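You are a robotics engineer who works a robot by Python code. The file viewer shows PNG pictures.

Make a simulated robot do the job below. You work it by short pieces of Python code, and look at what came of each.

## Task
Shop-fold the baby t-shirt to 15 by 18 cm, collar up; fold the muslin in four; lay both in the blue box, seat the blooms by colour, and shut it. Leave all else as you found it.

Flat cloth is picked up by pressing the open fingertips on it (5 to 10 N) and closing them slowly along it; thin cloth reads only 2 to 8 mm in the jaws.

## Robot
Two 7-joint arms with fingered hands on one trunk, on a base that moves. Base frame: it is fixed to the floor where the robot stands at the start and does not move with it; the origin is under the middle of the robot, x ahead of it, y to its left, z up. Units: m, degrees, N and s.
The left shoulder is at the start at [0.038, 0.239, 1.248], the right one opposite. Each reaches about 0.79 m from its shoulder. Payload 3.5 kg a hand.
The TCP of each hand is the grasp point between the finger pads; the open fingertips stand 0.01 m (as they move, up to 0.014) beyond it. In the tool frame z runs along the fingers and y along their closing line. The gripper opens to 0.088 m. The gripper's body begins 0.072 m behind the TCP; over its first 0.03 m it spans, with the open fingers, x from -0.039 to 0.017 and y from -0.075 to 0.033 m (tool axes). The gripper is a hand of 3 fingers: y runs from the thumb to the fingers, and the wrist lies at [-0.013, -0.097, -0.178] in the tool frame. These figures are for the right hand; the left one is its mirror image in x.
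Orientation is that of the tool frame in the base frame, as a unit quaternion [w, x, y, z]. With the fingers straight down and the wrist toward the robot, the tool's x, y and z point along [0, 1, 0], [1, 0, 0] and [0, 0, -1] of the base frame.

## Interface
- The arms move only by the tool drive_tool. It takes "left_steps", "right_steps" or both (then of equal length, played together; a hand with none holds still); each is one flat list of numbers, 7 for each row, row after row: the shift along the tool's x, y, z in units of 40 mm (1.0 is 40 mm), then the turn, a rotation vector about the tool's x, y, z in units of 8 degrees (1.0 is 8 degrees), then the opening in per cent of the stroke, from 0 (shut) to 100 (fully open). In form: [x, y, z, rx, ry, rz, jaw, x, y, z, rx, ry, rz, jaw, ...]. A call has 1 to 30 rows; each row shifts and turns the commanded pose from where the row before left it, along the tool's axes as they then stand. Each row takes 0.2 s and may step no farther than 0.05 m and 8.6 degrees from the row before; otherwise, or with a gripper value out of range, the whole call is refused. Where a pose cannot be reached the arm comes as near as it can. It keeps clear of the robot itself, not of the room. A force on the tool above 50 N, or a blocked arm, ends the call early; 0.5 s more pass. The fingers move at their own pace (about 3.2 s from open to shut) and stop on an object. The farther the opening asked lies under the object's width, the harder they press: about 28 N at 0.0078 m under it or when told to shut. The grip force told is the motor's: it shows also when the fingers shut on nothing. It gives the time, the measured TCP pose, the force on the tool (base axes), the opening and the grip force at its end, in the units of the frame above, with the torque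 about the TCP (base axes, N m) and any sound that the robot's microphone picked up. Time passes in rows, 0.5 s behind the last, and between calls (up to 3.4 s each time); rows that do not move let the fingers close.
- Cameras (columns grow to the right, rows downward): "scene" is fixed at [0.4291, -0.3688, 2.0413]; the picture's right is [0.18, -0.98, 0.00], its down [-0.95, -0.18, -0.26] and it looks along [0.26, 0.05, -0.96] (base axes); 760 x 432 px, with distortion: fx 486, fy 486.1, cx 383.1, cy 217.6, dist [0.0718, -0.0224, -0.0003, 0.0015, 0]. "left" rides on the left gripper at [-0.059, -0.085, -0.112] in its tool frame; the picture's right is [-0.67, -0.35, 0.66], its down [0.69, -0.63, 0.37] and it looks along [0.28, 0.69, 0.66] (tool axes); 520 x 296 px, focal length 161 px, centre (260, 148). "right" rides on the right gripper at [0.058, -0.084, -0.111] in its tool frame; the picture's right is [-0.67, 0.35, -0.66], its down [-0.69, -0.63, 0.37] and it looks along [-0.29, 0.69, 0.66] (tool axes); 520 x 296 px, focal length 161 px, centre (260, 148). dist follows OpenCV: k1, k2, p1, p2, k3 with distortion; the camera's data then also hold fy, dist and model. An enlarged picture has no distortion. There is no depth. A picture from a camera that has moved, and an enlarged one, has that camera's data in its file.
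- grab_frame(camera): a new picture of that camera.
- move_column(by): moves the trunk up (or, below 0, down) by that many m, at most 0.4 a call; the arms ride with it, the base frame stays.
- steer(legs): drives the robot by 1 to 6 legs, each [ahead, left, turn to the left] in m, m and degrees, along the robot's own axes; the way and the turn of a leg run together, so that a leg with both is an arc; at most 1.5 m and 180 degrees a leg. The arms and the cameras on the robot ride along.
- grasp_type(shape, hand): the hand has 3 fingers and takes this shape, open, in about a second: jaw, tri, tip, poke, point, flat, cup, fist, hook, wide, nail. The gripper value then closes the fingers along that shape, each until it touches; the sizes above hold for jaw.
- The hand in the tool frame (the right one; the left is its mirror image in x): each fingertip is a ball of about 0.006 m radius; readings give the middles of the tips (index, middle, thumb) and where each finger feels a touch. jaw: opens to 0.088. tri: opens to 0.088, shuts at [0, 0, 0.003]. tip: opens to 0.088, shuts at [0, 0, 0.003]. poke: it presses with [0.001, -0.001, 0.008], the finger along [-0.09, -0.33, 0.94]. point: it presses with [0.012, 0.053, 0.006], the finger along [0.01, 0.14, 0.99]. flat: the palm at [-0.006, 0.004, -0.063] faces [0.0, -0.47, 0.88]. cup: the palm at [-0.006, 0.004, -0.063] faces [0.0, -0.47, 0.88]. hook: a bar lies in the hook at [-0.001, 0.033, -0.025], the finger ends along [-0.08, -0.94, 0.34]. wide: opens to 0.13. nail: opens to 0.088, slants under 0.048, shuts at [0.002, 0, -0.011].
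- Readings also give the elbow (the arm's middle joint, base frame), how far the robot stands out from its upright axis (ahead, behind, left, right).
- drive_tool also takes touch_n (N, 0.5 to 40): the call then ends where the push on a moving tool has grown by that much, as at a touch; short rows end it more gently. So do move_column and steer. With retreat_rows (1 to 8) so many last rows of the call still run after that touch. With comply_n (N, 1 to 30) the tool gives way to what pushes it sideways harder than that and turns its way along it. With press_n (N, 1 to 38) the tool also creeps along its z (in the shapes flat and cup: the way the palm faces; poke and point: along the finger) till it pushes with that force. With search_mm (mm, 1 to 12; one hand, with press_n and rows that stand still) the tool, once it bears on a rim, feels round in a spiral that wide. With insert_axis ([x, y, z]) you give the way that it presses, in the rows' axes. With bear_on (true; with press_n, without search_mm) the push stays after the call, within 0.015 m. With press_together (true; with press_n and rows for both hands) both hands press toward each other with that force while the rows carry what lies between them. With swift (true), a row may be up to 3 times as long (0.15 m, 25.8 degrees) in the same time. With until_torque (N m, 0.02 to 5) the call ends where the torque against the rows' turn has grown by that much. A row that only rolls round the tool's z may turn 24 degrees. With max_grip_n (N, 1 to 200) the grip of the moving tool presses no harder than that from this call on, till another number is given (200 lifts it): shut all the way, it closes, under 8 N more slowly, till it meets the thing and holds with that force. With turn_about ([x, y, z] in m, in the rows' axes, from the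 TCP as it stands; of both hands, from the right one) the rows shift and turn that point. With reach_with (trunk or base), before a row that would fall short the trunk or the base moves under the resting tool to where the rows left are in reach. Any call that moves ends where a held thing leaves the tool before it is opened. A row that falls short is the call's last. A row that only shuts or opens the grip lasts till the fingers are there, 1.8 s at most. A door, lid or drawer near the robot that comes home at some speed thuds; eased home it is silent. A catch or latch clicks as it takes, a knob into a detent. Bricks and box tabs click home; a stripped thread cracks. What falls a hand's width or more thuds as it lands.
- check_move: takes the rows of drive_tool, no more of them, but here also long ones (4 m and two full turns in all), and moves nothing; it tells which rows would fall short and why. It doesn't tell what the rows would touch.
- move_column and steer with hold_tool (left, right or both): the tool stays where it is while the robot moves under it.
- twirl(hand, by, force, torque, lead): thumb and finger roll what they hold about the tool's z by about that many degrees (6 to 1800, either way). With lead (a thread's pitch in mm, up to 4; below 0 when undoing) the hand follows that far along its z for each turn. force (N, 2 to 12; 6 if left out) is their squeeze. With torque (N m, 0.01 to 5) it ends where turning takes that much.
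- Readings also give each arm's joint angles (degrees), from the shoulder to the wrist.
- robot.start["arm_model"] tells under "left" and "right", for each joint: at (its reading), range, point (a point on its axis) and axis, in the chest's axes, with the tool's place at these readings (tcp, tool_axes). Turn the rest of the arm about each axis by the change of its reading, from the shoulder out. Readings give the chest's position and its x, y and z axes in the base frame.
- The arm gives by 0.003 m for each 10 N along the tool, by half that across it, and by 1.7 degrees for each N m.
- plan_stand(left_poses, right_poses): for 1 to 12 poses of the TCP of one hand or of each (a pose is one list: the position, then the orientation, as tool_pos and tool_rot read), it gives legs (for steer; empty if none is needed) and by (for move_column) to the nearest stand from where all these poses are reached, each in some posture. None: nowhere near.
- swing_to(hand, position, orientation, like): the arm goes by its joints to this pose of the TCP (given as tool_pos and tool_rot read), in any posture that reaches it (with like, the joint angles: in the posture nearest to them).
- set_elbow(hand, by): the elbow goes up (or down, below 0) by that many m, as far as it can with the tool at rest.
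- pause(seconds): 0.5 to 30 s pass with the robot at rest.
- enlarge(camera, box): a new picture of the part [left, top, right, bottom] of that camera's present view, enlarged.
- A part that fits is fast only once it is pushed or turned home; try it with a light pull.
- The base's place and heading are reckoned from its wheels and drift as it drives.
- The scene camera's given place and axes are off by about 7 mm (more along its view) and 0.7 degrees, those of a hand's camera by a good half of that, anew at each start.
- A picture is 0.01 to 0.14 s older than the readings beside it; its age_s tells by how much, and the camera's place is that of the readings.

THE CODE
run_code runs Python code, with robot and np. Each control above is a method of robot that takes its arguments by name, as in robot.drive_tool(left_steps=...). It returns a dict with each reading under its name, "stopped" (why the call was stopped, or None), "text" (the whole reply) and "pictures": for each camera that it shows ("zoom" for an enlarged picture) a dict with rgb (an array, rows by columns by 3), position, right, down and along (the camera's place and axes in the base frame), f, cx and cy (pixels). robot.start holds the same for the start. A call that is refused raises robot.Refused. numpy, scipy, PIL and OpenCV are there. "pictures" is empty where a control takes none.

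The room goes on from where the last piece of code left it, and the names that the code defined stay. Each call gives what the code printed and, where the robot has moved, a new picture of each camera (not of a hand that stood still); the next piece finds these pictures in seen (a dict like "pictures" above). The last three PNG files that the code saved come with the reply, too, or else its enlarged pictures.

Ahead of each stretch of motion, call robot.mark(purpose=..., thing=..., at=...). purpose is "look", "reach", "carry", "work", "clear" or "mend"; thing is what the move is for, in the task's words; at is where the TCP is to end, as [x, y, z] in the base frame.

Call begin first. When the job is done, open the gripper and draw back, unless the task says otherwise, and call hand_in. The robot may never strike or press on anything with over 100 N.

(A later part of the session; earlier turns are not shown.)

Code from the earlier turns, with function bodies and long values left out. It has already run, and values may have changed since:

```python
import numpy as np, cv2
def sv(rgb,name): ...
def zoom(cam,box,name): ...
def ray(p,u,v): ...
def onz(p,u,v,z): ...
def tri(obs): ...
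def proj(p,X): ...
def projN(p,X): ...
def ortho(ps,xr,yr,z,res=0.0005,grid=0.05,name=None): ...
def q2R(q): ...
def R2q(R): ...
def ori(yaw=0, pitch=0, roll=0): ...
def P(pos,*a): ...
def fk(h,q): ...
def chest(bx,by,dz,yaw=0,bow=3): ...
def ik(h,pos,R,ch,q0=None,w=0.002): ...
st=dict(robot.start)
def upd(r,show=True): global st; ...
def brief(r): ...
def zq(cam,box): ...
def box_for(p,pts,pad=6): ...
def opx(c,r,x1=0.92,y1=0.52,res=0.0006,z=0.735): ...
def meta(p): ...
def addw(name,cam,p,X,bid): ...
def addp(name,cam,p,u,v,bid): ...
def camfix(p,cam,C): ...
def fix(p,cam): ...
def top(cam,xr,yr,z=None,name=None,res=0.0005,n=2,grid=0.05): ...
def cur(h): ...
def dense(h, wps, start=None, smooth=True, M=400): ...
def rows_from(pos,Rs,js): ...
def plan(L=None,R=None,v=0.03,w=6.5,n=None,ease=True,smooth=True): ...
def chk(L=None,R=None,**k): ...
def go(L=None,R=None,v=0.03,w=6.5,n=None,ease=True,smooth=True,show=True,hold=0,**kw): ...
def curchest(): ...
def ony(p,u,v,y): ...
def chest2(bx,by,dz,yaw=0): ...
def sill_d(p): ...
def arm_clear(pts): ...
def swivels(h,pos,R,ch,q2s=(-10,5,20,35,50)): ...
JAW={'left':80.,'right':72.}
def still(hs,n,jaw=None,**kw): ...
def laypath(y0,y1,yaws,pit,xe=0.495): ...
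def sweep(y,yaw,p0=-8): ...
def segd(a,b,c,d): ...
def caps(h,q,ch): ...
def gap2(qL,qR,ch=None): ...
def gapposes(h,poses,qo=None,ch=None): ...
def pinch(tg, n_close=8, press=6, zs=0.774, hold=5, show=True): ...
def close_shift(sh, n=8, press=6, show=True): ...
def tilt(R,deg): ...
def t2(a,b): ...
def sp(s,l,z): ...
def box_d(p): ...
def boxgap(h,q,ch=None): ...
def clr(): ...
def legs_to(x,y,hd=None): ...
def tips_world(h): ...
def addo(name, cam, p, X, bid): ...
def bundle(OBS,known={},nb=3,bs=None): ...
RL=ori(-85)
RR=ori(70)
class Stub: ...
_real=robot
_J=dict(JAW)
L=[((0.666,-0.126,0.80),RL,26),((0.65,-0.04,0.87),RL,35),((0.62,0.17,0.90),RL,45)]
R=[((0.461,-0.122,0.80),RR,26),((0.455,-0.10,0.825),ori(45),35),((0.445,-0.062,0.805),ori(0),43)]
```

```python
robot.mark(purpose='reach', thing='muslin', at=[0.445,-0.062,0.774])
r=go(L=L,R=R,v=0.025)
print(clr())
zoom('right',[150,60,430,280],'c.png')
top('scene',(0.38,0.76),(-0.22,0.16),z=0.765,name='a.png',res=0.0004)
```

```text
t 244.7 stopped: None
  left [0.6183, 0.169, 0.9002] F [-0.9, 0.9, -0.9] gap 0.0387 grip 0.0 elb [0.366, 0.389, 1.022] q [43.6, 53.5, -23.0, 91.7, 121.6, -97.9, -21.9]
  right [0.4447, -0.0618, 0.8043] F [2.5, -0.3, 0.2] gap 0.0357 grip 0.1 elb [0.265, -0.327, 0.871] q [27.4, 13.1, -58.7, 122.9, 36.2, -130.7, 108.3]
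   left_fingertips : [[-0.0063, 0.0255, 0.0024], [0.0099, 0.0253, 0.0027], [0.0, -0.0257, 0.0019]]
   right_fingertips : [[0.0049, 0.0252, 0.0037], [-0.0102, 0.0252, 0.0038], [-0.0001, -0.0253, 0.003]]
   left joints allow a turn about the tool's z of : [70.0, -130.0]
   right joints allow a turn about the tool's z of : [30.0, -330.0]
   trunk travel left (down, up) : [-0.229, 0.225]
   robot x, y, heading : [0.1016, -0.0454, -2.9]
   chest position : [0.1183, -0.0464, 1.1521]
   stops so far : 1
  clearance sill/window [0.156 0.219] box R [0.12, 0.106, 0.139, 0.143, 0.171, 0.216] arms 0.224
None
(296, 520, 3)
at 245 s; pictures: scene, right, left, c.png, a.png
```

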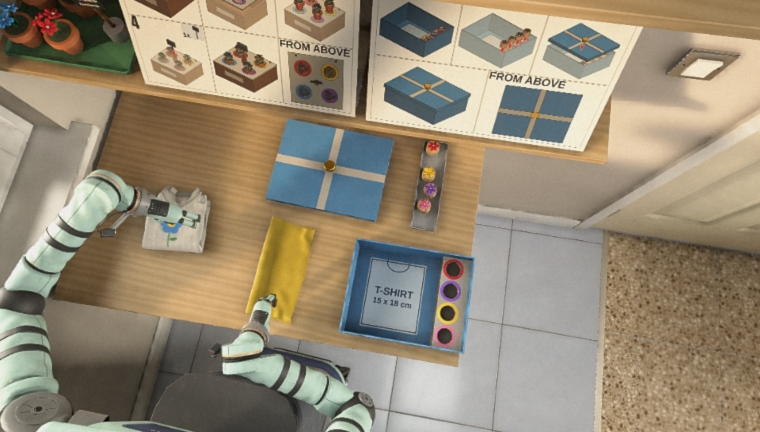

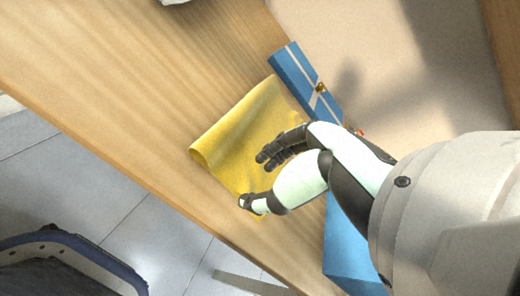

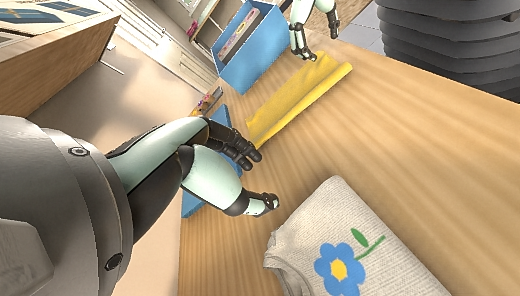

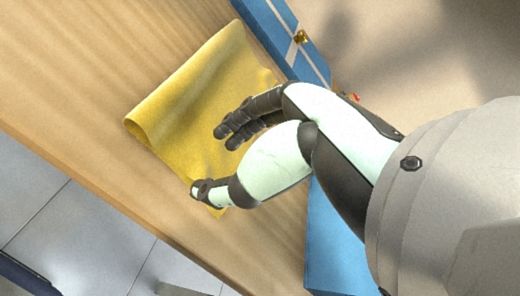

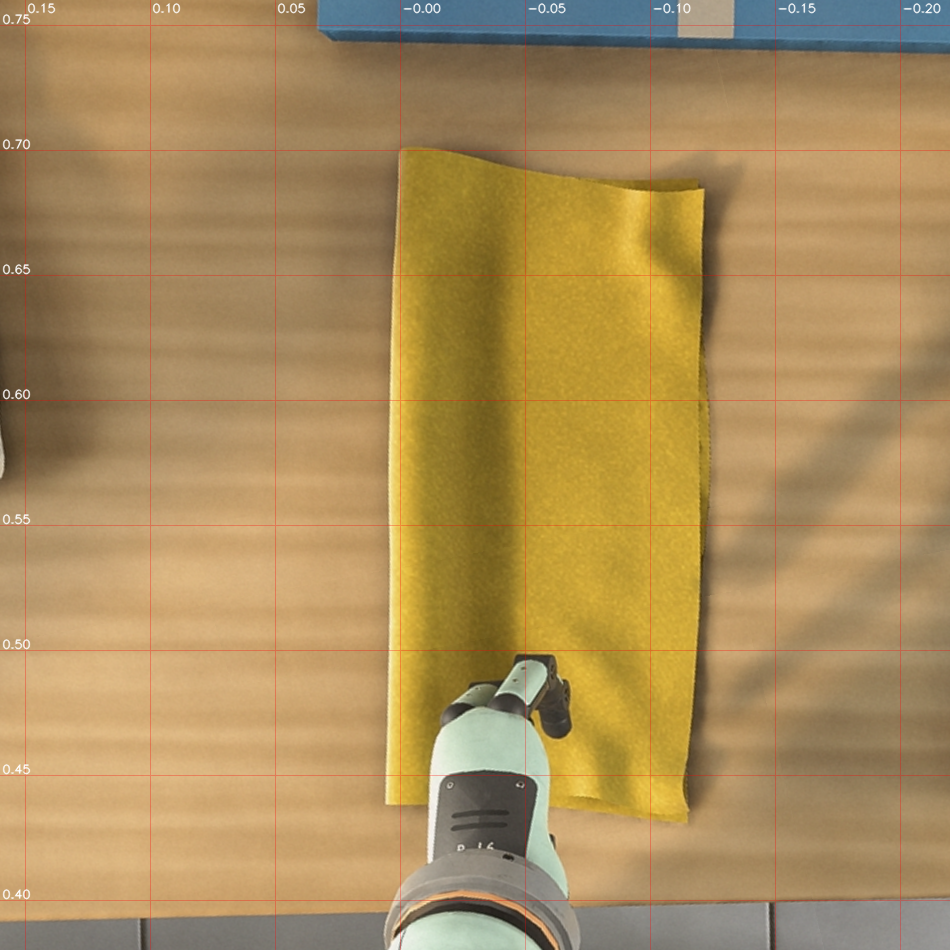

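```python
R0=ori(0)
poses=[((0.462,-0.054,0.77),R0),((0.49,-0.054,0.84),R0),((0.56,-0.054,0.87),R0),((0.63,-0.054,0.84),R0),((0.66,-0.054,0.79),R0),((0.70,-0.054,0.785),R0)]
q=np.array(st['right_joint angles']); ch=curchest()
for p,Rr in poses:
    o=ik('right',np.array(p),Rr,ch,q); q=o[0]; print(p,np.round(q),np.round(o[1],4),boxgap('right',q))
```

```text
(0.462, -0.054, 0.77) [  31.   15.  -62.  115.   33. -119.  108.] 0.0 [0.104, 0.085, 0.131, 0.144, 0.178, 0.205]
(0.49, -0.054, 0.84) [  33.    9.  -50.  119.   43. -134.  105.] 0.0 [0.092, 0.083, 0.154, 0.153, 0.178, 0.225]
(0.56, -0.054, 0.87) [  43.    8.  -42.  109.   48. -129.   99.] 0.0 [0.055, 0.058, 0.171, 0.159, 0.178, 0.24]
(0.63, -0.054, 0.84) [  51.   11.  -44.   91.   43. -108.   89.] 0.0 [0.051, 0.054, 0.154, 0.153, 0.178, 0.223]
(0.66, -0.054, 0.79) [ 54.  11. -48.  77.  38. -91.  84.] 0.0 [0.053, 0.05, 0.134, 0.146, 0.178, 0.203]
(0.7, -0.054, 0.785) [ 59.   9. -48.  64.  37. -82.  79.] 0.0 [0.067, 0.065, 0.132, 0.145, 0.179, 0.201]
at 245 s; pictures: none, as the robot has not moved
```

```python
r=go(R=[((0.446,-0.054,0.785),R0,43),((0.446,-0.054,0.7735),R0,43)],v=0.012,show=False)
r=still(['right'],4,press_n=6,max_grip_n=14)
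r=close_shift({'right':0.016},8,6)
zoom('right',[170,90,370,260],'c.png')
top('scene',(0.38,0.76),(-0.22,0.16),z=0.765,name='a.png',res=0.0004)
```

```text
t 247.3 stopped: None
  left [0.6182, 0.1689, 0.9004] F [-0.8, 0.8, -0.6] gap 0.0387 grip 0.1 elb [0.367, 0.389, 1.022] q [43.7, 53.4, -23.0, 91.5, 121.5, -97.9, -21.9]
  right [0.446, -0.0544, 0.7709] F [2.6, -1.2, 5.1] gap 0.0371 grip 0.2 elb [0.272, -0.334, 0.875] q [29.1, 14.8, -63.0, 117.2, 32.3, -122.5, 110.0]
   left_mean force : [-0.82, 0.87, -0.56]
   left_fingertips : [[-0.0063, 0.0255, 0.0024], [0.0099, 0.0253, 0.0027], [0.0, -0.0257, 0.0019]]
   right_mean force : [2.32, -0.71, 3.37]
   right_fingertips : [[0.005, 0.0238, 0.0031], [-0.01, 0.0241, 0.0024], [-0.0001, -0.0253, 0.003]]
   right joints allow a turn about the tool's z of : [30.0, -330.0]
   trunk travel left (down, up) : [-0.229, 0.225]
   robot x, y, heading : [0.1016, -0.0455, -2.9]
   chest position : [0.1178, -0.0463, 1.1524]
   stops so far : 1
t 249.4 stopped: None
  left [0.6181, 0.1688, 0.9007] F [-0.8, 0.9, -0.4] gap 0.0387 grip 0.0 elb [0.367, 0.389, 1.022] q [43.7, 53.4, -23.0, 91.6, 121.5, -97.9, -21.9]
  right [0.462, -0.0539, 0.7717] F [1.5, -0.3, 7.8] gap 0.0 grip 0.0 elb [0.282, -0.333, 0.879] q [30.9, 14.8, -61.4, 115.0, 33.4, -120.5, 108.5]
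   left_fingertips : [[-0.0063, 0.0255, 0.0024], [0.0099, 0.0253, 0.0027], [0.0, -0.0257, 0.0019]]
   right_fingertips : [[0.0041, 0.0062, 0.0033], [-0.0093, 0.006, 0.0029], [-0.0006, -0.0086, 0.0031]]
   right joints allow a turn about the tool's z of : [30.0, -330.0]
   trunk travel left (down, up) : [-0.229, 0.225]
   robot x, y, heading : [0.1016, -0.0455, -2.9]
   chest position : [0.1177, -0.0464, 1.1525]
   stops so far : 1
(296, 520, 3)
at 250 s; pictures: scene, right, c.png, a.png
```

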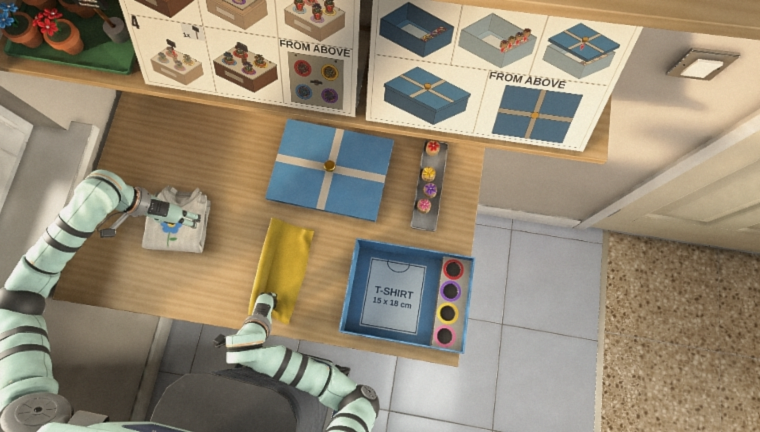

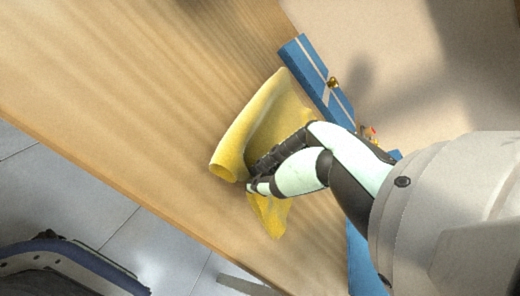

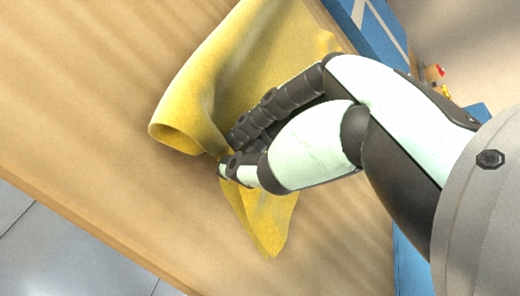

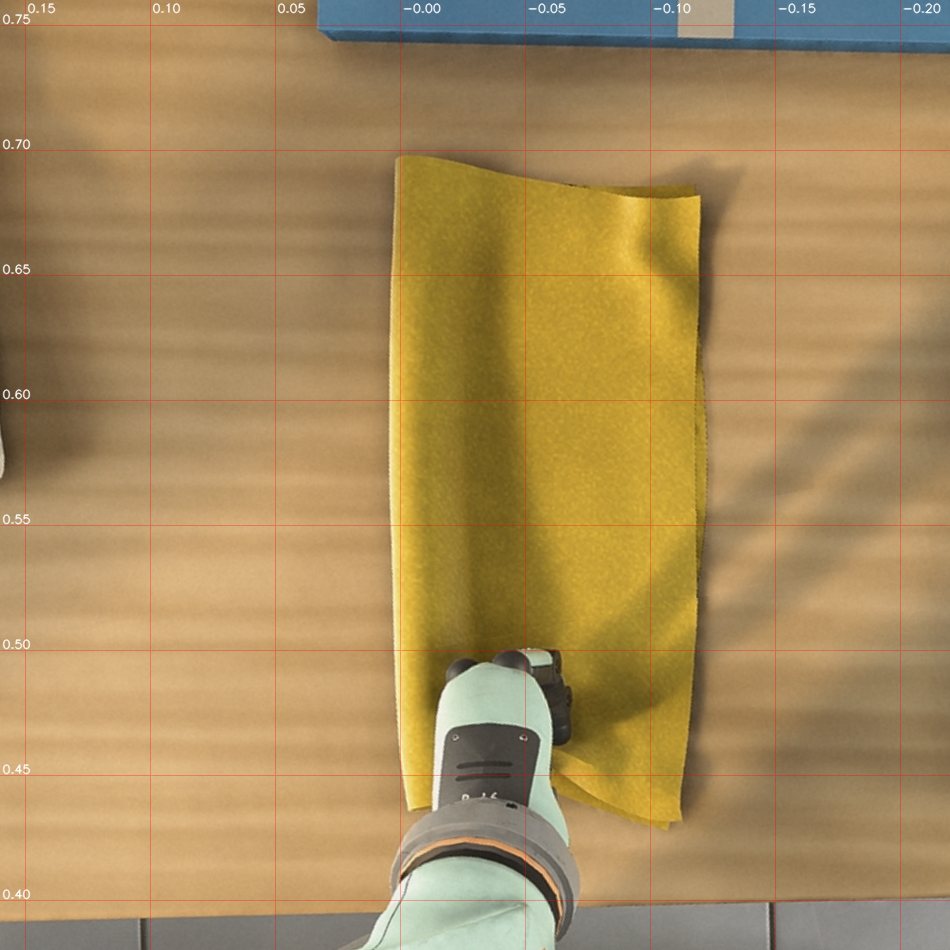

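```python
print(r['text'])
zoom('right',[215,150,305,215],'c.png')
zoom('left',[250,20,380,110],'b.png')
```

```text
time_s: 249.4
left_tool_pos: [0.6181, 0.1688, 0.9007]
left_tool_rot: [0.0, 0.999, 0.047, 0.0]
left_contact_force: [-0.8, 0.9, -0.4]
left_ft_torque: [-0.15, -0.13, -0.18]
left_finger_gap: 0.0387
left_grasp_force: 0.0
left_shape: jaw
left_fingertips: [[-0.0063, 0.0255, 0.0024], [0.0099, 0.0253, 0.0027], [0.0, -0.0257, 0.0019]]
left_joint angles: [43.7, 53.4, -23.0, 91.6, 121.5, -97.9, -21.9]
left_elbow: [0.367, 0.389, 1.022]
right_tool_pos: [0.462, -0.0539, 0.7717]
right_tool_rot: [0.0, 0.708, 0.706, 0.0]
right_contact_force: [1.5, -0.3, 7.8]
right_ft_torque: [-0.01, 0.14, -0.06]
right_finger_gap: 0.0
right_grasp_force: 0.0
right_shape: jaw
right_fingertips: [[0.0041, 0.0062, 0.0033], [-0.0093, 0.006, 0.0029], [-0.0006, -0.0086, 0.0031]]
right_joint angles: [30.9, 14.8, -61.4, 115.0, 33.4, -120.5, 108.5]
right_elbow: [0.282, -0.333, 0.879]
right joints allow a turn about the tool's z of: [30.0, -330.0]
trunk travel left (down, up): [-0.229, 0.225]
robot x, y, heading: [0.1016, -0.0455, -2.9]
stands out: [0.56, 0.26, 0.53, 0.34]
chest position: [0.1177, -0.0464, 1.1525]
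chest axes: [[0.9894, -0.0492, -0.1369], [0.0495, 0.9988, -0.0009], [0.1368, -0.0058, 0.9906]]
stops so far: 1
(296, 520, 3)
(296, 520, 3)
at 250 s; pictures: c.png, b.png
```

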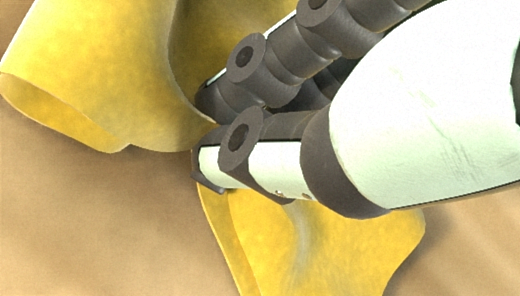

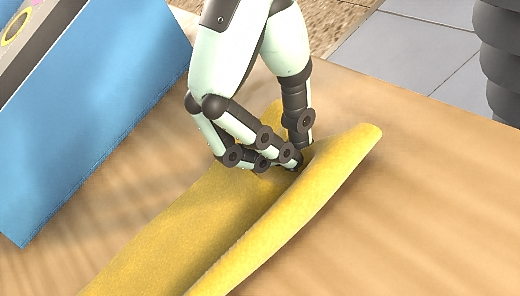

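```python
robot.mark(purpose='work', thing='muslin', at=[0.66,-0.054,0.79])
r=go(R=[((0.464,-0.054,0.792),R0,0)],v=0.006)
zoom('right',[185,120,335,240],'c.png')
zoom('left',[250,20,380,110],'b.png')
top('scene',(0.38,0.76),(-0.22,0.16),z=0.765,name='a.png',res=0.0004)
```

```text
t 251.4 stopped: None
  left [0.6184, 0.169, 0.9005] F [-0.1, 0.9, -0.7] gap 0.0387 grip 0.0 elb [0.366, 0.389, 1.022] q [43.7, 53.5, -23.0, 91.7, 121.6, -97.9, -21.9]
  right [0.4633, -0.0542, 0.789] F [0.9, 0.1, 1.1] gap 0.0 grip 13.6 elb [0.279, -0.326, 0.877] q [30.2, 13.2, -58.7, 117.2, 35.5, -124.9, 107.5]
   left_fingertips : [[-0.0063, 0.0255, 0.0024], [0.0099, 0.0253, 0.0027], [0.0, -0.0257, 0.0019]]
   right_fingertips : [[0.0073, 0.0015, 0.0034], [-0.0081, 0.0029, 0.003], [0.0001, -0.0059, 0.0037]]
   right joints allow a turn about the tool's z of : [30.0, -330.0]
   trunk travel left (down, up) : [-0.229, 0.225]
   robot x, y, heading : [0.1016, -0.0454, -2.9]
   chest position : [0.1183, -0.0462, 1.1524]
   stops so far : 1
(296, 520, 3)
(296, 520, 3)
at 251 s; pictures: scene, right, c.png, b.png, a.png
```

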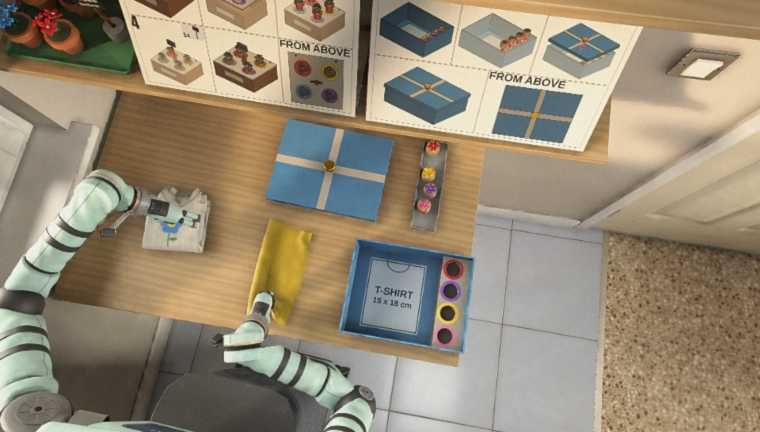

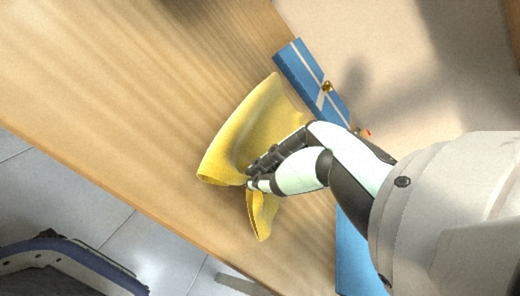

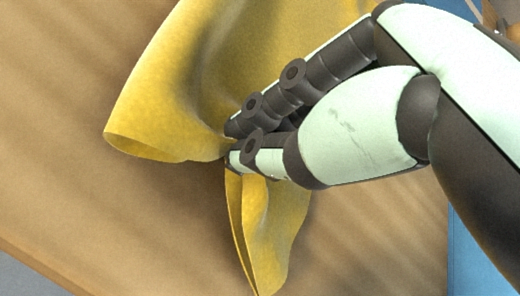

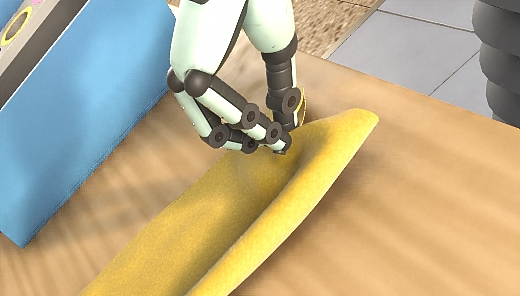

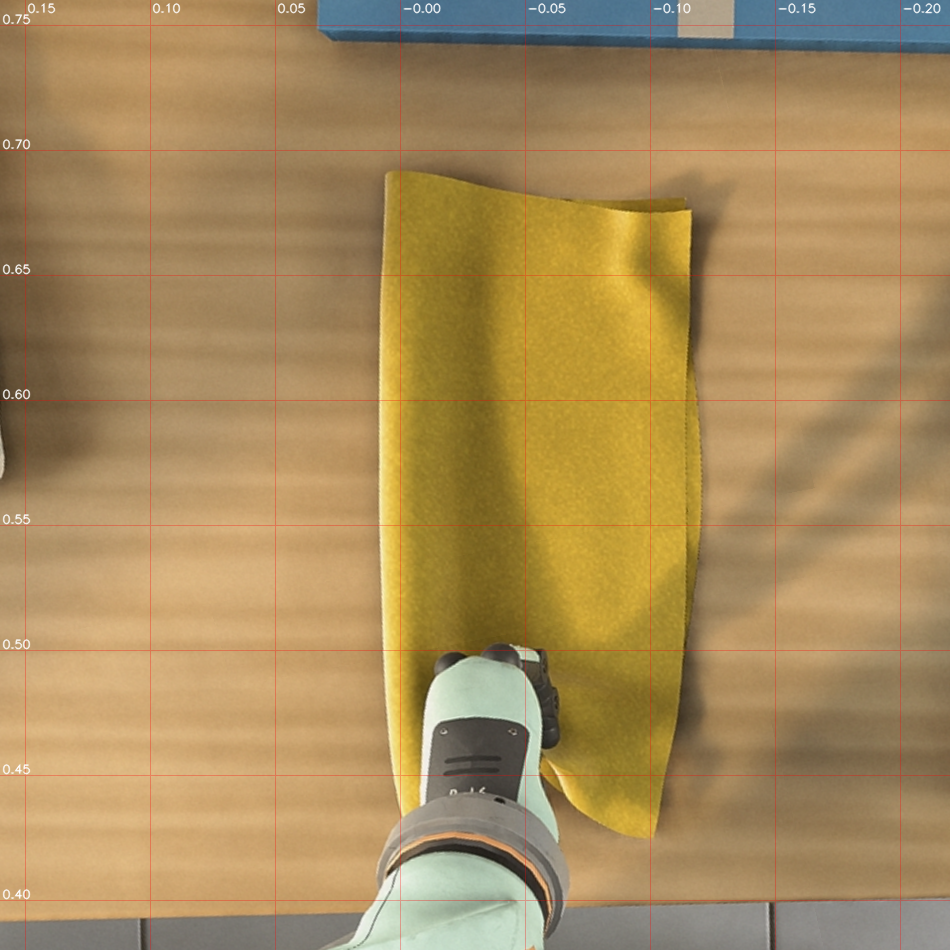

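```python
r=go(R=[((0.478,-0.054,0.828),R0,0),((0.51,-0.054,0.858),R0,0),((0.55,-0.054,0.868),R0,0)],v=0.015)
print(clr())
zoom('right',[130,80,370,290],'c.png')
zoom('left',[220,10,380,160],'b.png')
top('scene',(0.38,0.76),(-0.22,0.16),z=0.765,name='a.png',res=0.0004)
```

```text
t 254.0 stopped: None
  left [0.6187, 0.1688, 0.9004] F [0.3, 0.1, -0.8] gap 0.0387 grip 0.1 elb [0.366, 0.389, 1.022] q [43.6, 53.5, -23.0, 91.8, 121.5, -97.9, -21.8]
  right [0.5505, -0.0534, 0.8685] F [0.2, -1.1, 0.9] gap 0.0 grip 13.4 elb [0.348, -0.302, 0.917] q [44.0, 10.1, -45.2, 110.9, 50.8, -131.2, 103.3]
   left_fingertips : [[-0.0063, 0.0255, 0.0024], [0.0099, 0.0253, 0.0027], [0.0, -0.0257, 0.0019]]
   right_fingertips : [[0.0073, 0.0015, 0.0034], [-0.0081, 0.0029, 0.003], [0.0001, -0.0059, 0.0037]]
   right joints allow a turn about the tool's z of : [30.0, -320.0]
   trunk travel left (down, up) : [-0.229, 0.225]
   robot x, y, heading : [0.1016, -0.0454, -2.9]
   chest position : [0.119, -0.0463, 1.1524]
   stops so far : 1
  clearance sill/window [0.156 0.219] box R [0.053, 0.058, 0.172, 0.16, 0.18, 0.241] arms 0.155
None
(296, 520, 3)
(296, 520, 3)
at 254 s; pictures: scene, right, c.png, b.png, a.png
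```

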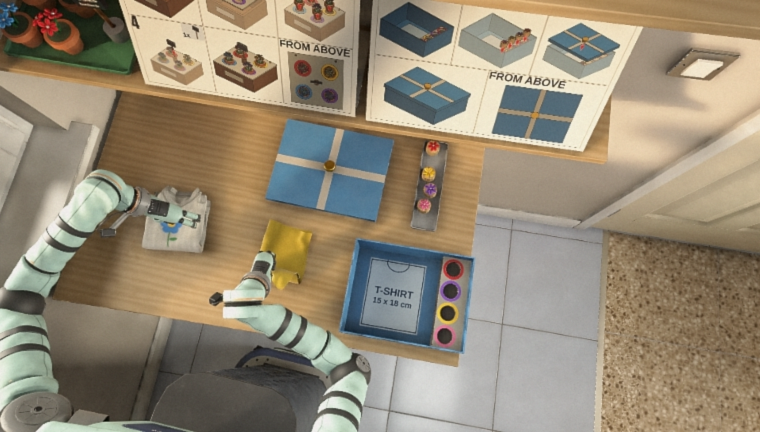

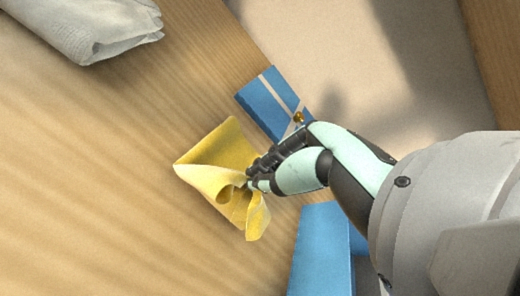

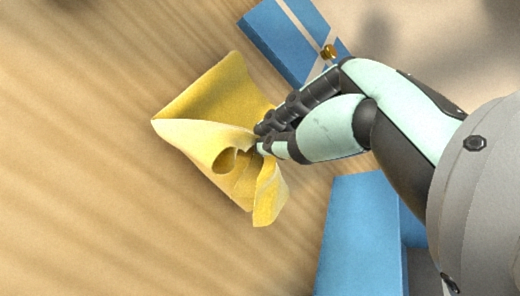

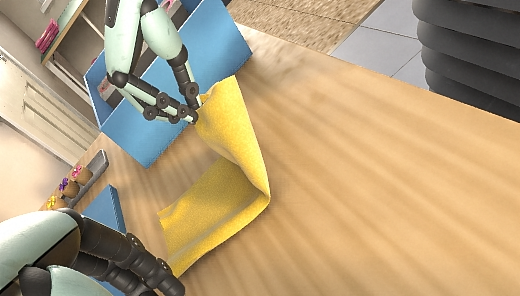

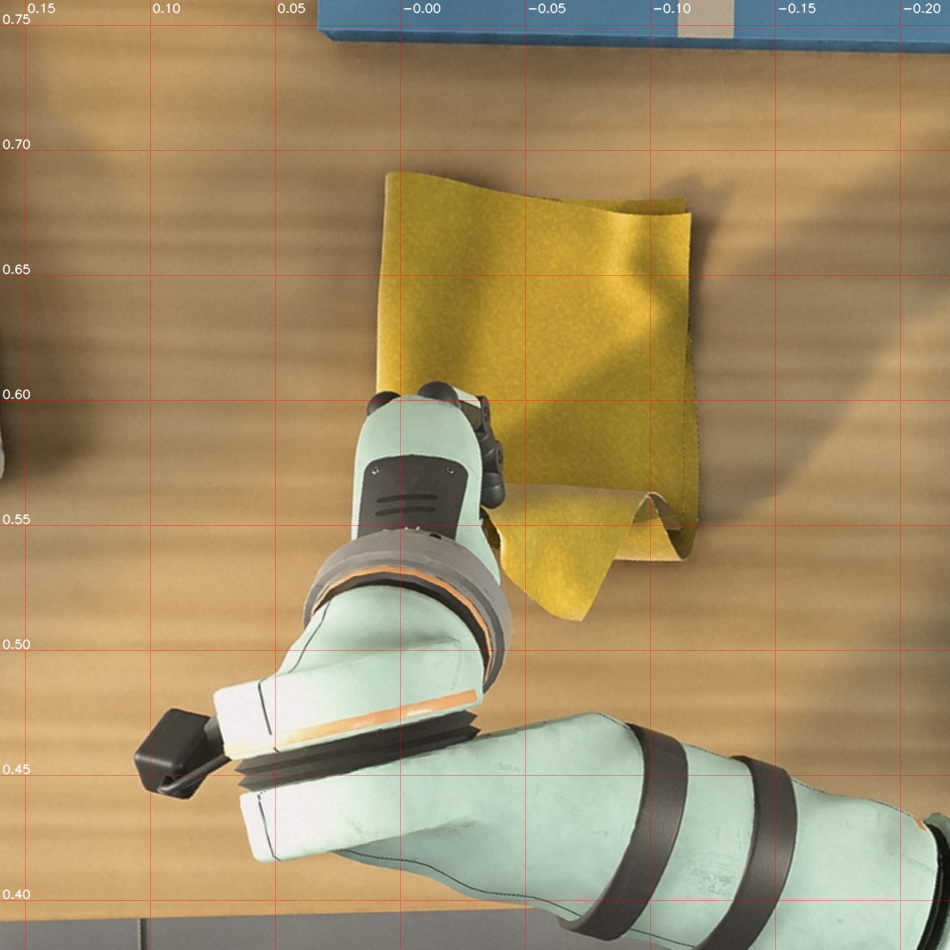

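```python
pr=fix(robot.grab_frame(camera='right')['pictures']['right'],'right'); pl=fix(robot.grab_frame(camera='left')['pictures']['left'],'left')
print(tri([(pr,173,167),(pl,220+268*160/520*1.0,10+200*150/296)]) if False else '', [np.round(onz(pr,173,167,z),3) for z in (0.765,0.775,0.785)])
r=go(R=[((0.598,-0.054,0.854),R0,0),((0.635,-0.054,0.824),R0,0),((0.650,-0.054,0.797),R0,0)],v=0.014)
print(clr())
zoom('right',[130,80,370,290],'c.png')
zoom('left',[200,40,360,180],'b.png')
top('scene',(0.38,0.76),(-0.22,0.16),z=0.765,name='a.png',res=0.0004)
```

```text
[array([0.548, 0.011, 0.765]), array([0.544, 0.011, 0.775]), array([0.54 , 0.011, 0.785])]
t 257.0 stopped: None
  left [0.6185, 0.1689, 0.9003] F [0.4, 0.9, -1.1] gap 0.0387 grip 0.1 elb [0.366, 0.389, 1.022] q [43.5, 53.5, -23.0, 91.8, 121.5, -97.8, -21.9]
  right [0.6497, -0.0545, 0.7974] F [0.3, -0.5, 1.0] gap 0.0 grip 13.9 elb [0.389, -0.307, 0.958] q [54.6, 13.7, -51.7, 82.3, 41.3, -94.5, 89.7]
   left_fingertips : [[-0.0063, 0.0255, 0.0024], [0.0099, 0.0253, 0.0027], [0.0, -0.0257, 0.0019]]
   right_fingertips : [[0.0073, 0.0015, 0.0034], [-0.0081, 0.0029, 0.003], [0.0001, -0.0059, 0.0037]]
   right joints allow a turn about the tool's z of : [60.0, -110.0]
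   trunk travel left (down, up) : [-0.229, 0.225]
   robot x, y, heading : [0.1016, -0.0455, -2.9]
   chest position : [0.119, -0.0462, 1.1528]
   stops so far : 1
  clearance sill/window [0.156 0.218] box R [0.057, 0.056, 0.137, 0.147, 0.179, 0.206] arms 0.114
None
(296, 520, 3)
(296, 520, 3)
at 257 s; pictures: scene, right, c.png, b.png, a.png
```

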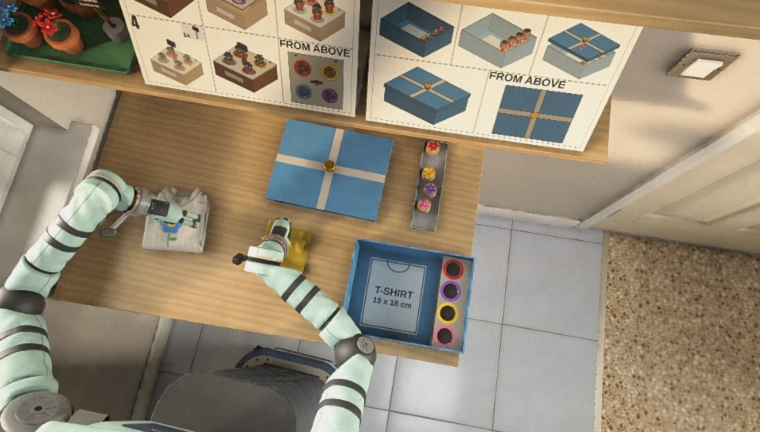

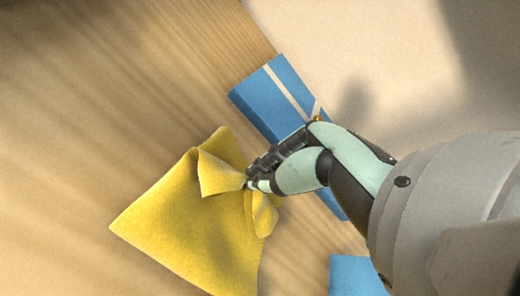

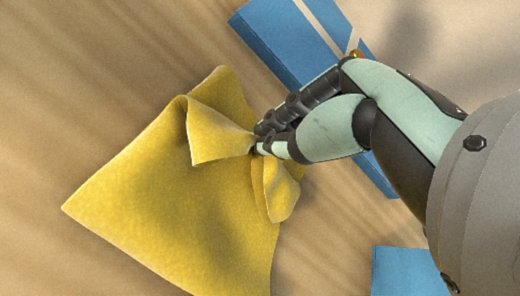

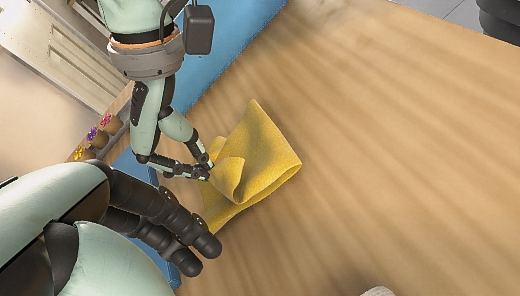

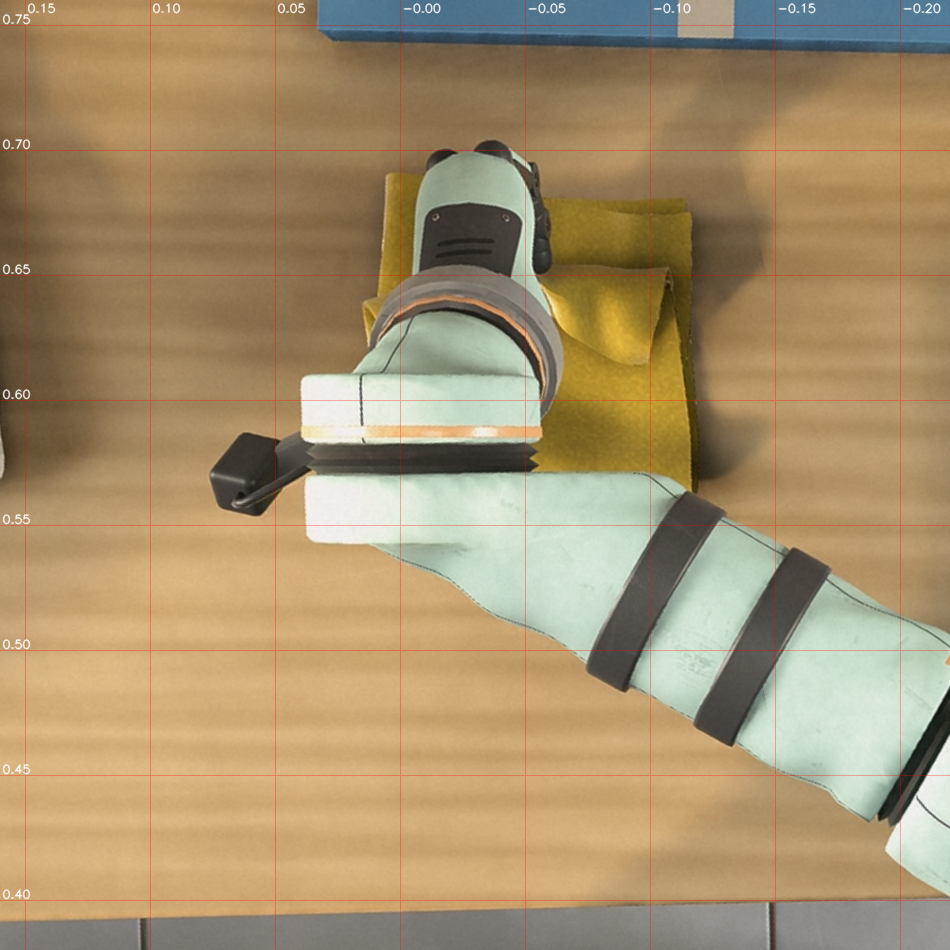

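```python
pr=fix(robot.grab_frame(camera='right')['pictures']['right'],'right')
for uv in [(109,228),(160,262),(212,295),(228,126),(197,147),(201,197),(261,238),(276,212)]:
    print(uv,[np.round(onz(pr,*uv,z),3).tolist() for z in (0.765,0.775,0.79,0.805)])
top('right',(0.50,0.74),(-0.16,0.06),z=0.775,name='c.png',res=0.0003)
top('left',(0.50,0.74),(-0.16,0.06),z=0.775,name='b.png',res=0.0003)
zoom('left',[245,85,300,145],'a.png')
```

```text
(109, 228) [[0.564, 0.011, 0.765], [0.564, 0.011, 0.775], [0.563, 0.01, 0.79], [0.562, 0.01, 0.805]]
(160, 262) [[0.562, -0.029, 0.765], [0.562, -0.027, 0.775], [0.562, -0.023, 0.79], [0.561, -0.019, 0.805]]
(212, 295) [[0.561, -0.079, 0.765], [0.561, -0.073, 0.775], [0.561, -0.064, 0.79], [0.56, -0.055, 0.805]]
(228, 126) [[0.702, -0.0, 0.765], [0.692, 0.0, 0.775], [0.678, 0.001, 0.79], [0.663, 0.002, 0.805]]
(197, 147) [[0.65, 0.008, 0.765], [0.644, 0.008, 0.775], [0.635, 0.008, 0.79], [0.625, 0.008, 0.805]]
(201, 197) [[0.614, -0.026, 0.765], [0.61, -0.023, 0.775], [0.605, -0.02, 0.79], [0.599, -0.016, 0.805]]
(261, 238) [[0.619, -0.105, 0.765], [0.615, -0.098, 0.775], [0.609, -0.086, 0.79], [0.603, -0.075, 0.805]]
(276, 212) [[0.655, -0.114, 0.765], [0.649, -0.106, 0.775], [0.639, -0.094, 0.79], [0.629, -0.081, 0.805]]
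(296, 520, 3)
at 257 s; pictures: c.png, b.png, a.png
```

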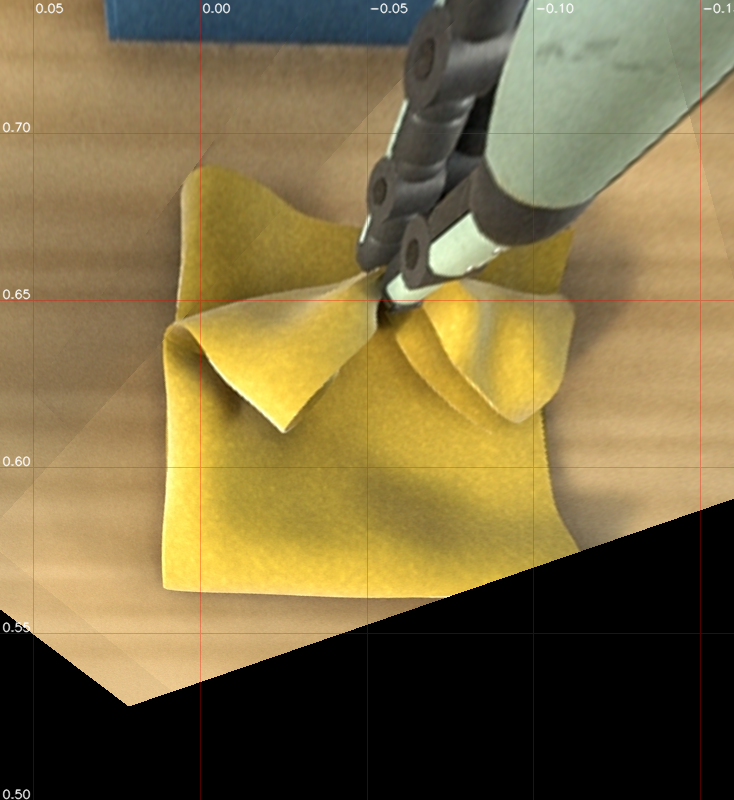

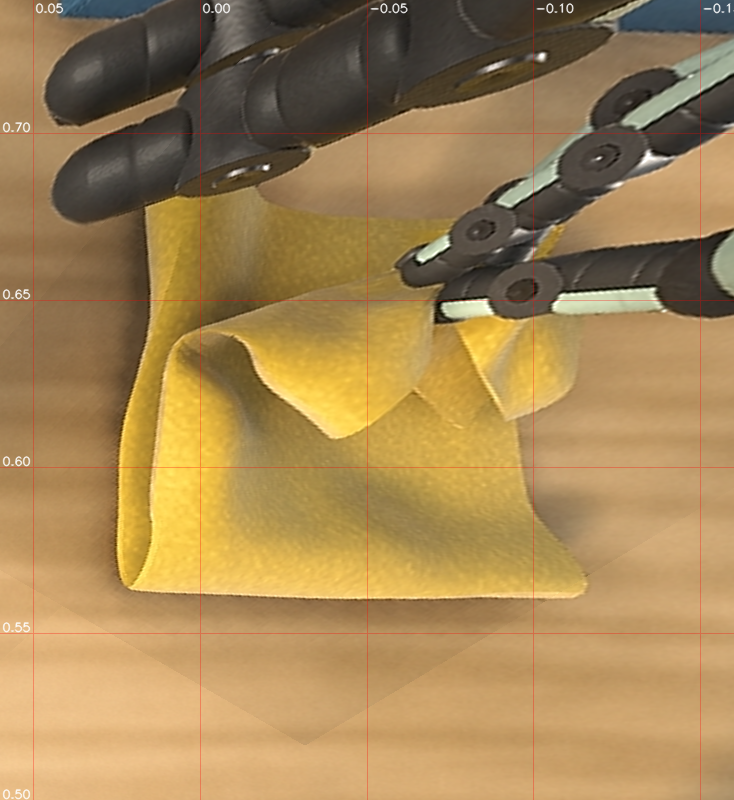

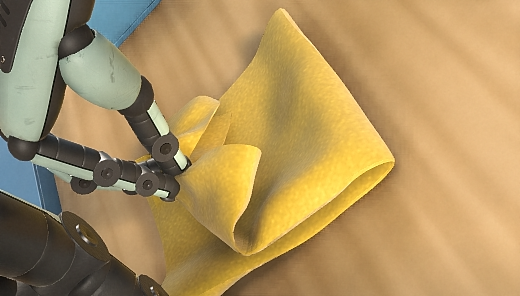

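```python
r=go(R=[((0.646,-0.054,0.783),R0,0)],v=0.006,show=False)
robot.mark(purpose='clear', thing='muslin', at=[0.658,-0.054,0.782])
r=go(R=[((0.658,-0.054,0.782),R0,36)],n=6)
zoom('right',[170,110,330,260],'c.png')
zoom('left',[235,85,300,150],'a.png')
top('right',(0.50,0.74),(-0.16,0.06),z=0.775,name='b.png',res=0.0003)
```

```text
t 259.7 stopped: None
  left [0.6184, 0.1689, 0.9004] F [0.5, 0.9, -1.0] gap 0.0387 grip 0.1 elb [0.366, 0.389, 1.022] q [43.5, 53.5, -23.0, 91.8, 121.5, -97.8, -21.8]
  right [0.6574, -0.0538, 0.7816] F [0.3, -0.8, -0.1] gap 0.0317 grip 0.1 elb [0.39, -0.301, 0.959] q [55.1, 12.7, -52.7, 77.8, 39.5, -90.1, 88.0]
   left_fingertips : [[-0.0063, 0.0255, 0.0024], [0.0099, 0.0253, 0.0027], [0.0, -0.0257, 0.0019]]
   right_fingertips : [[0.0058, 0.0227, 0.0033], [-0.009, 0.0216, 0.0031], [-0.0004, -0.022, 0.0019]]
   right joints allow a turn about the tool's z of : [60.0, -100.0]
   trunk travel left (down, up) : [-0.229, 0.225]
   robot x, y, heading : [0.1016, -0.0455, -2.9]
   chest position : [0.1189, -0.0462, 1.1528]
   stops so far : 1
(296, 520, 3)
(296, 520, 3)
at 260 s; pictures: scene, right, c.png, a.png, b.png
```

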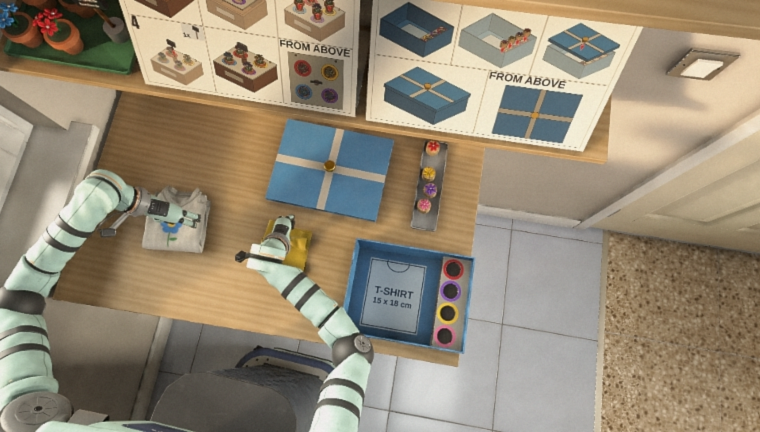

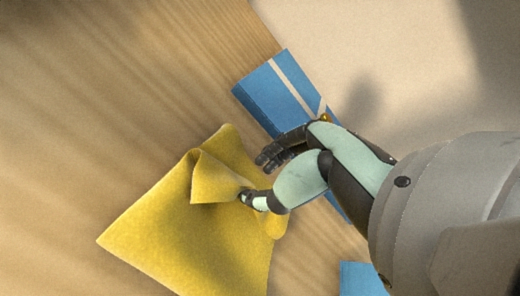

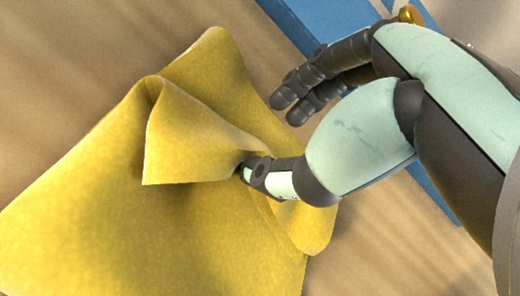

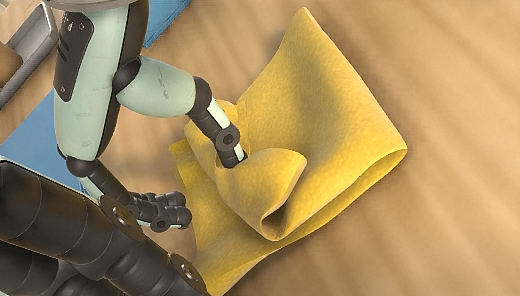

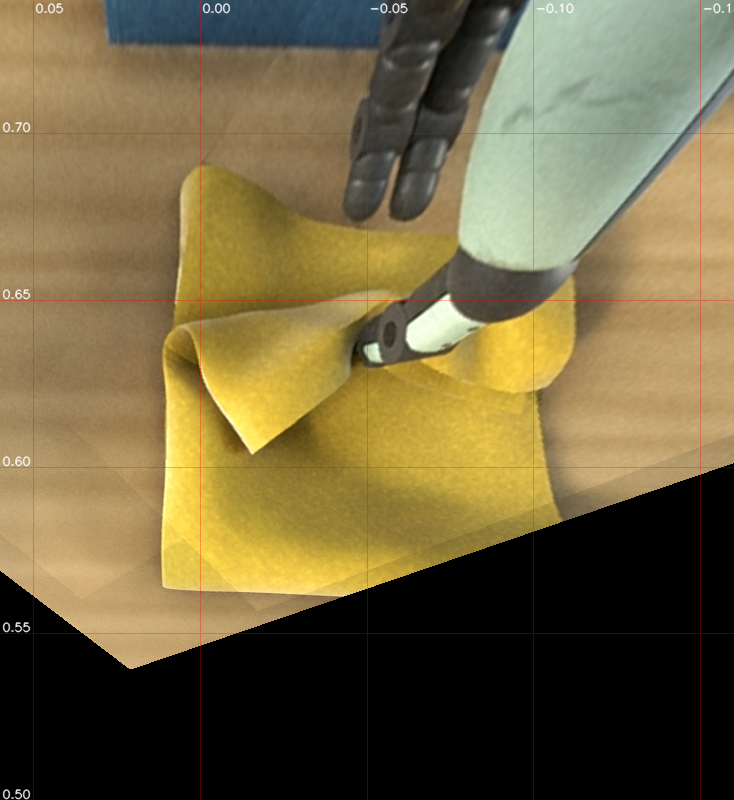

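```python
robot.mark(purpose='work', thing='muslin', at=[0.70,-0.054,0.780])
r=go(R=[((0.668,-0.053,0.780),R0,30),((0.697,-0.050,0.780),R0,24)],v=0.007)
zoom('right',[130,110,330,290],'c.png')
zoom('left',[235,85,300,150],'a.png')
top('left',(0.50,0.74),(-0.16,0.06),z=0.775,name='b.png',res=0.0003)
```

```text
t 261.5 stopped: None
  left [0.6185, 0.1689, 0.9004] F [0.8, 0.7, -1.0] gap 0.0387 grip 0.1 elb [0.366, 0.389, 1.022] q [43.5, 53.5, -23.0, 91.9, 121.5, -97.8, -21.8]
  right [0.6979, -0.0496, 0.7805] F [2.7, -0.9, 0.8] gap 0.02 grip 0.1 elb [0.407, -0.278, 0.98] q [60.8, 9.6, -52.1, 64.3, 39.4, -81.2, 81.8]
   left_fingertips : [[-0.0063, 0.0255, 0.0024], [0.0099, 0.0253, 0.0027], [0.0, -0.0257, 0.0019]]
   right_fingertips : [[0.0049, 0.0156, 0.0037], [-0.0086, 0.0162, 0.0028], [-0.0006, -0.0165, 0.002]]
   right joints allow a turn about the tool's z of : [50.0, -80.0]
   trunk travel left (down, up) : [-0.229, 0.225]
   robot x, y, heading : [0.1016, -0.0455, -2.9]
   chest position : [0.1192, -0.0461, 1.1528]
   stops so far : 1
(296, 520, 3)
(296, 520, 3)
at 262 s; pictures: scene, right, c.png, a.png, b.png
```

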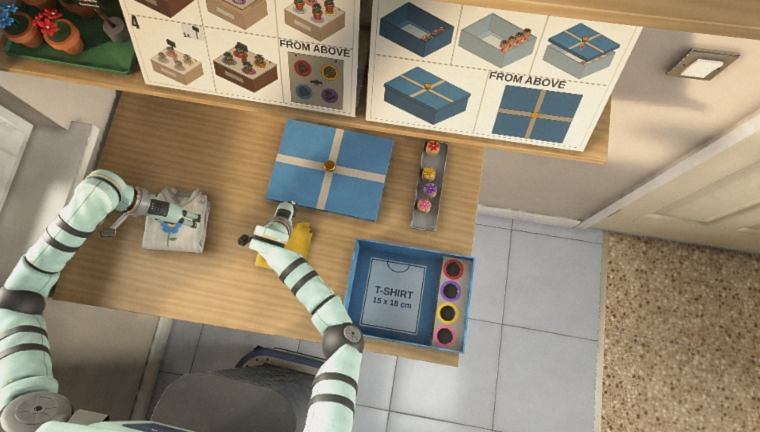

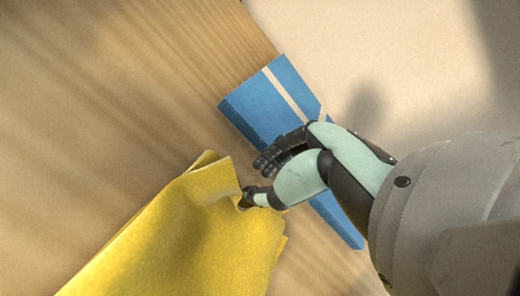

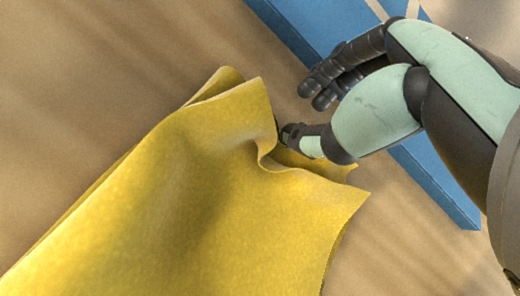

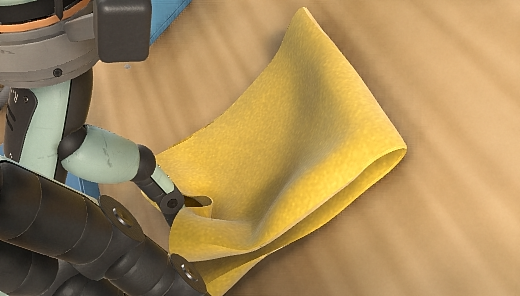

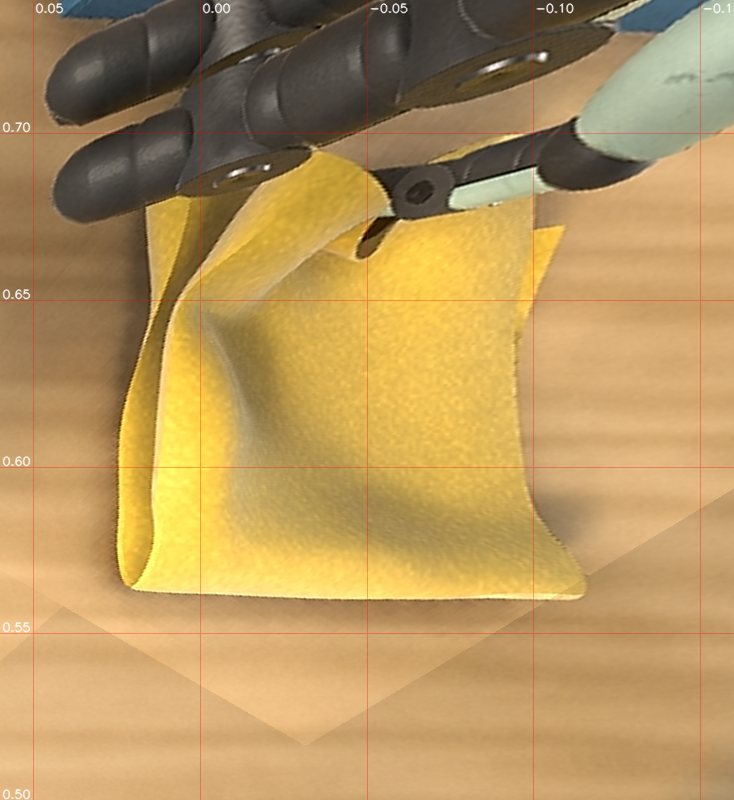

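```python
zoom('right',[185,135,305,250],'c.png')
zoom('left',[240,115,285,150],'a.png')
top('right',(0.58,0.74),(-0.16,0.06),z=0.78,name='b.png',res=0.00025)
```

```text
(296, 520, 3)
(296, 520, 3)
at 262 s; pictures: c.png, a.png, b.png
```

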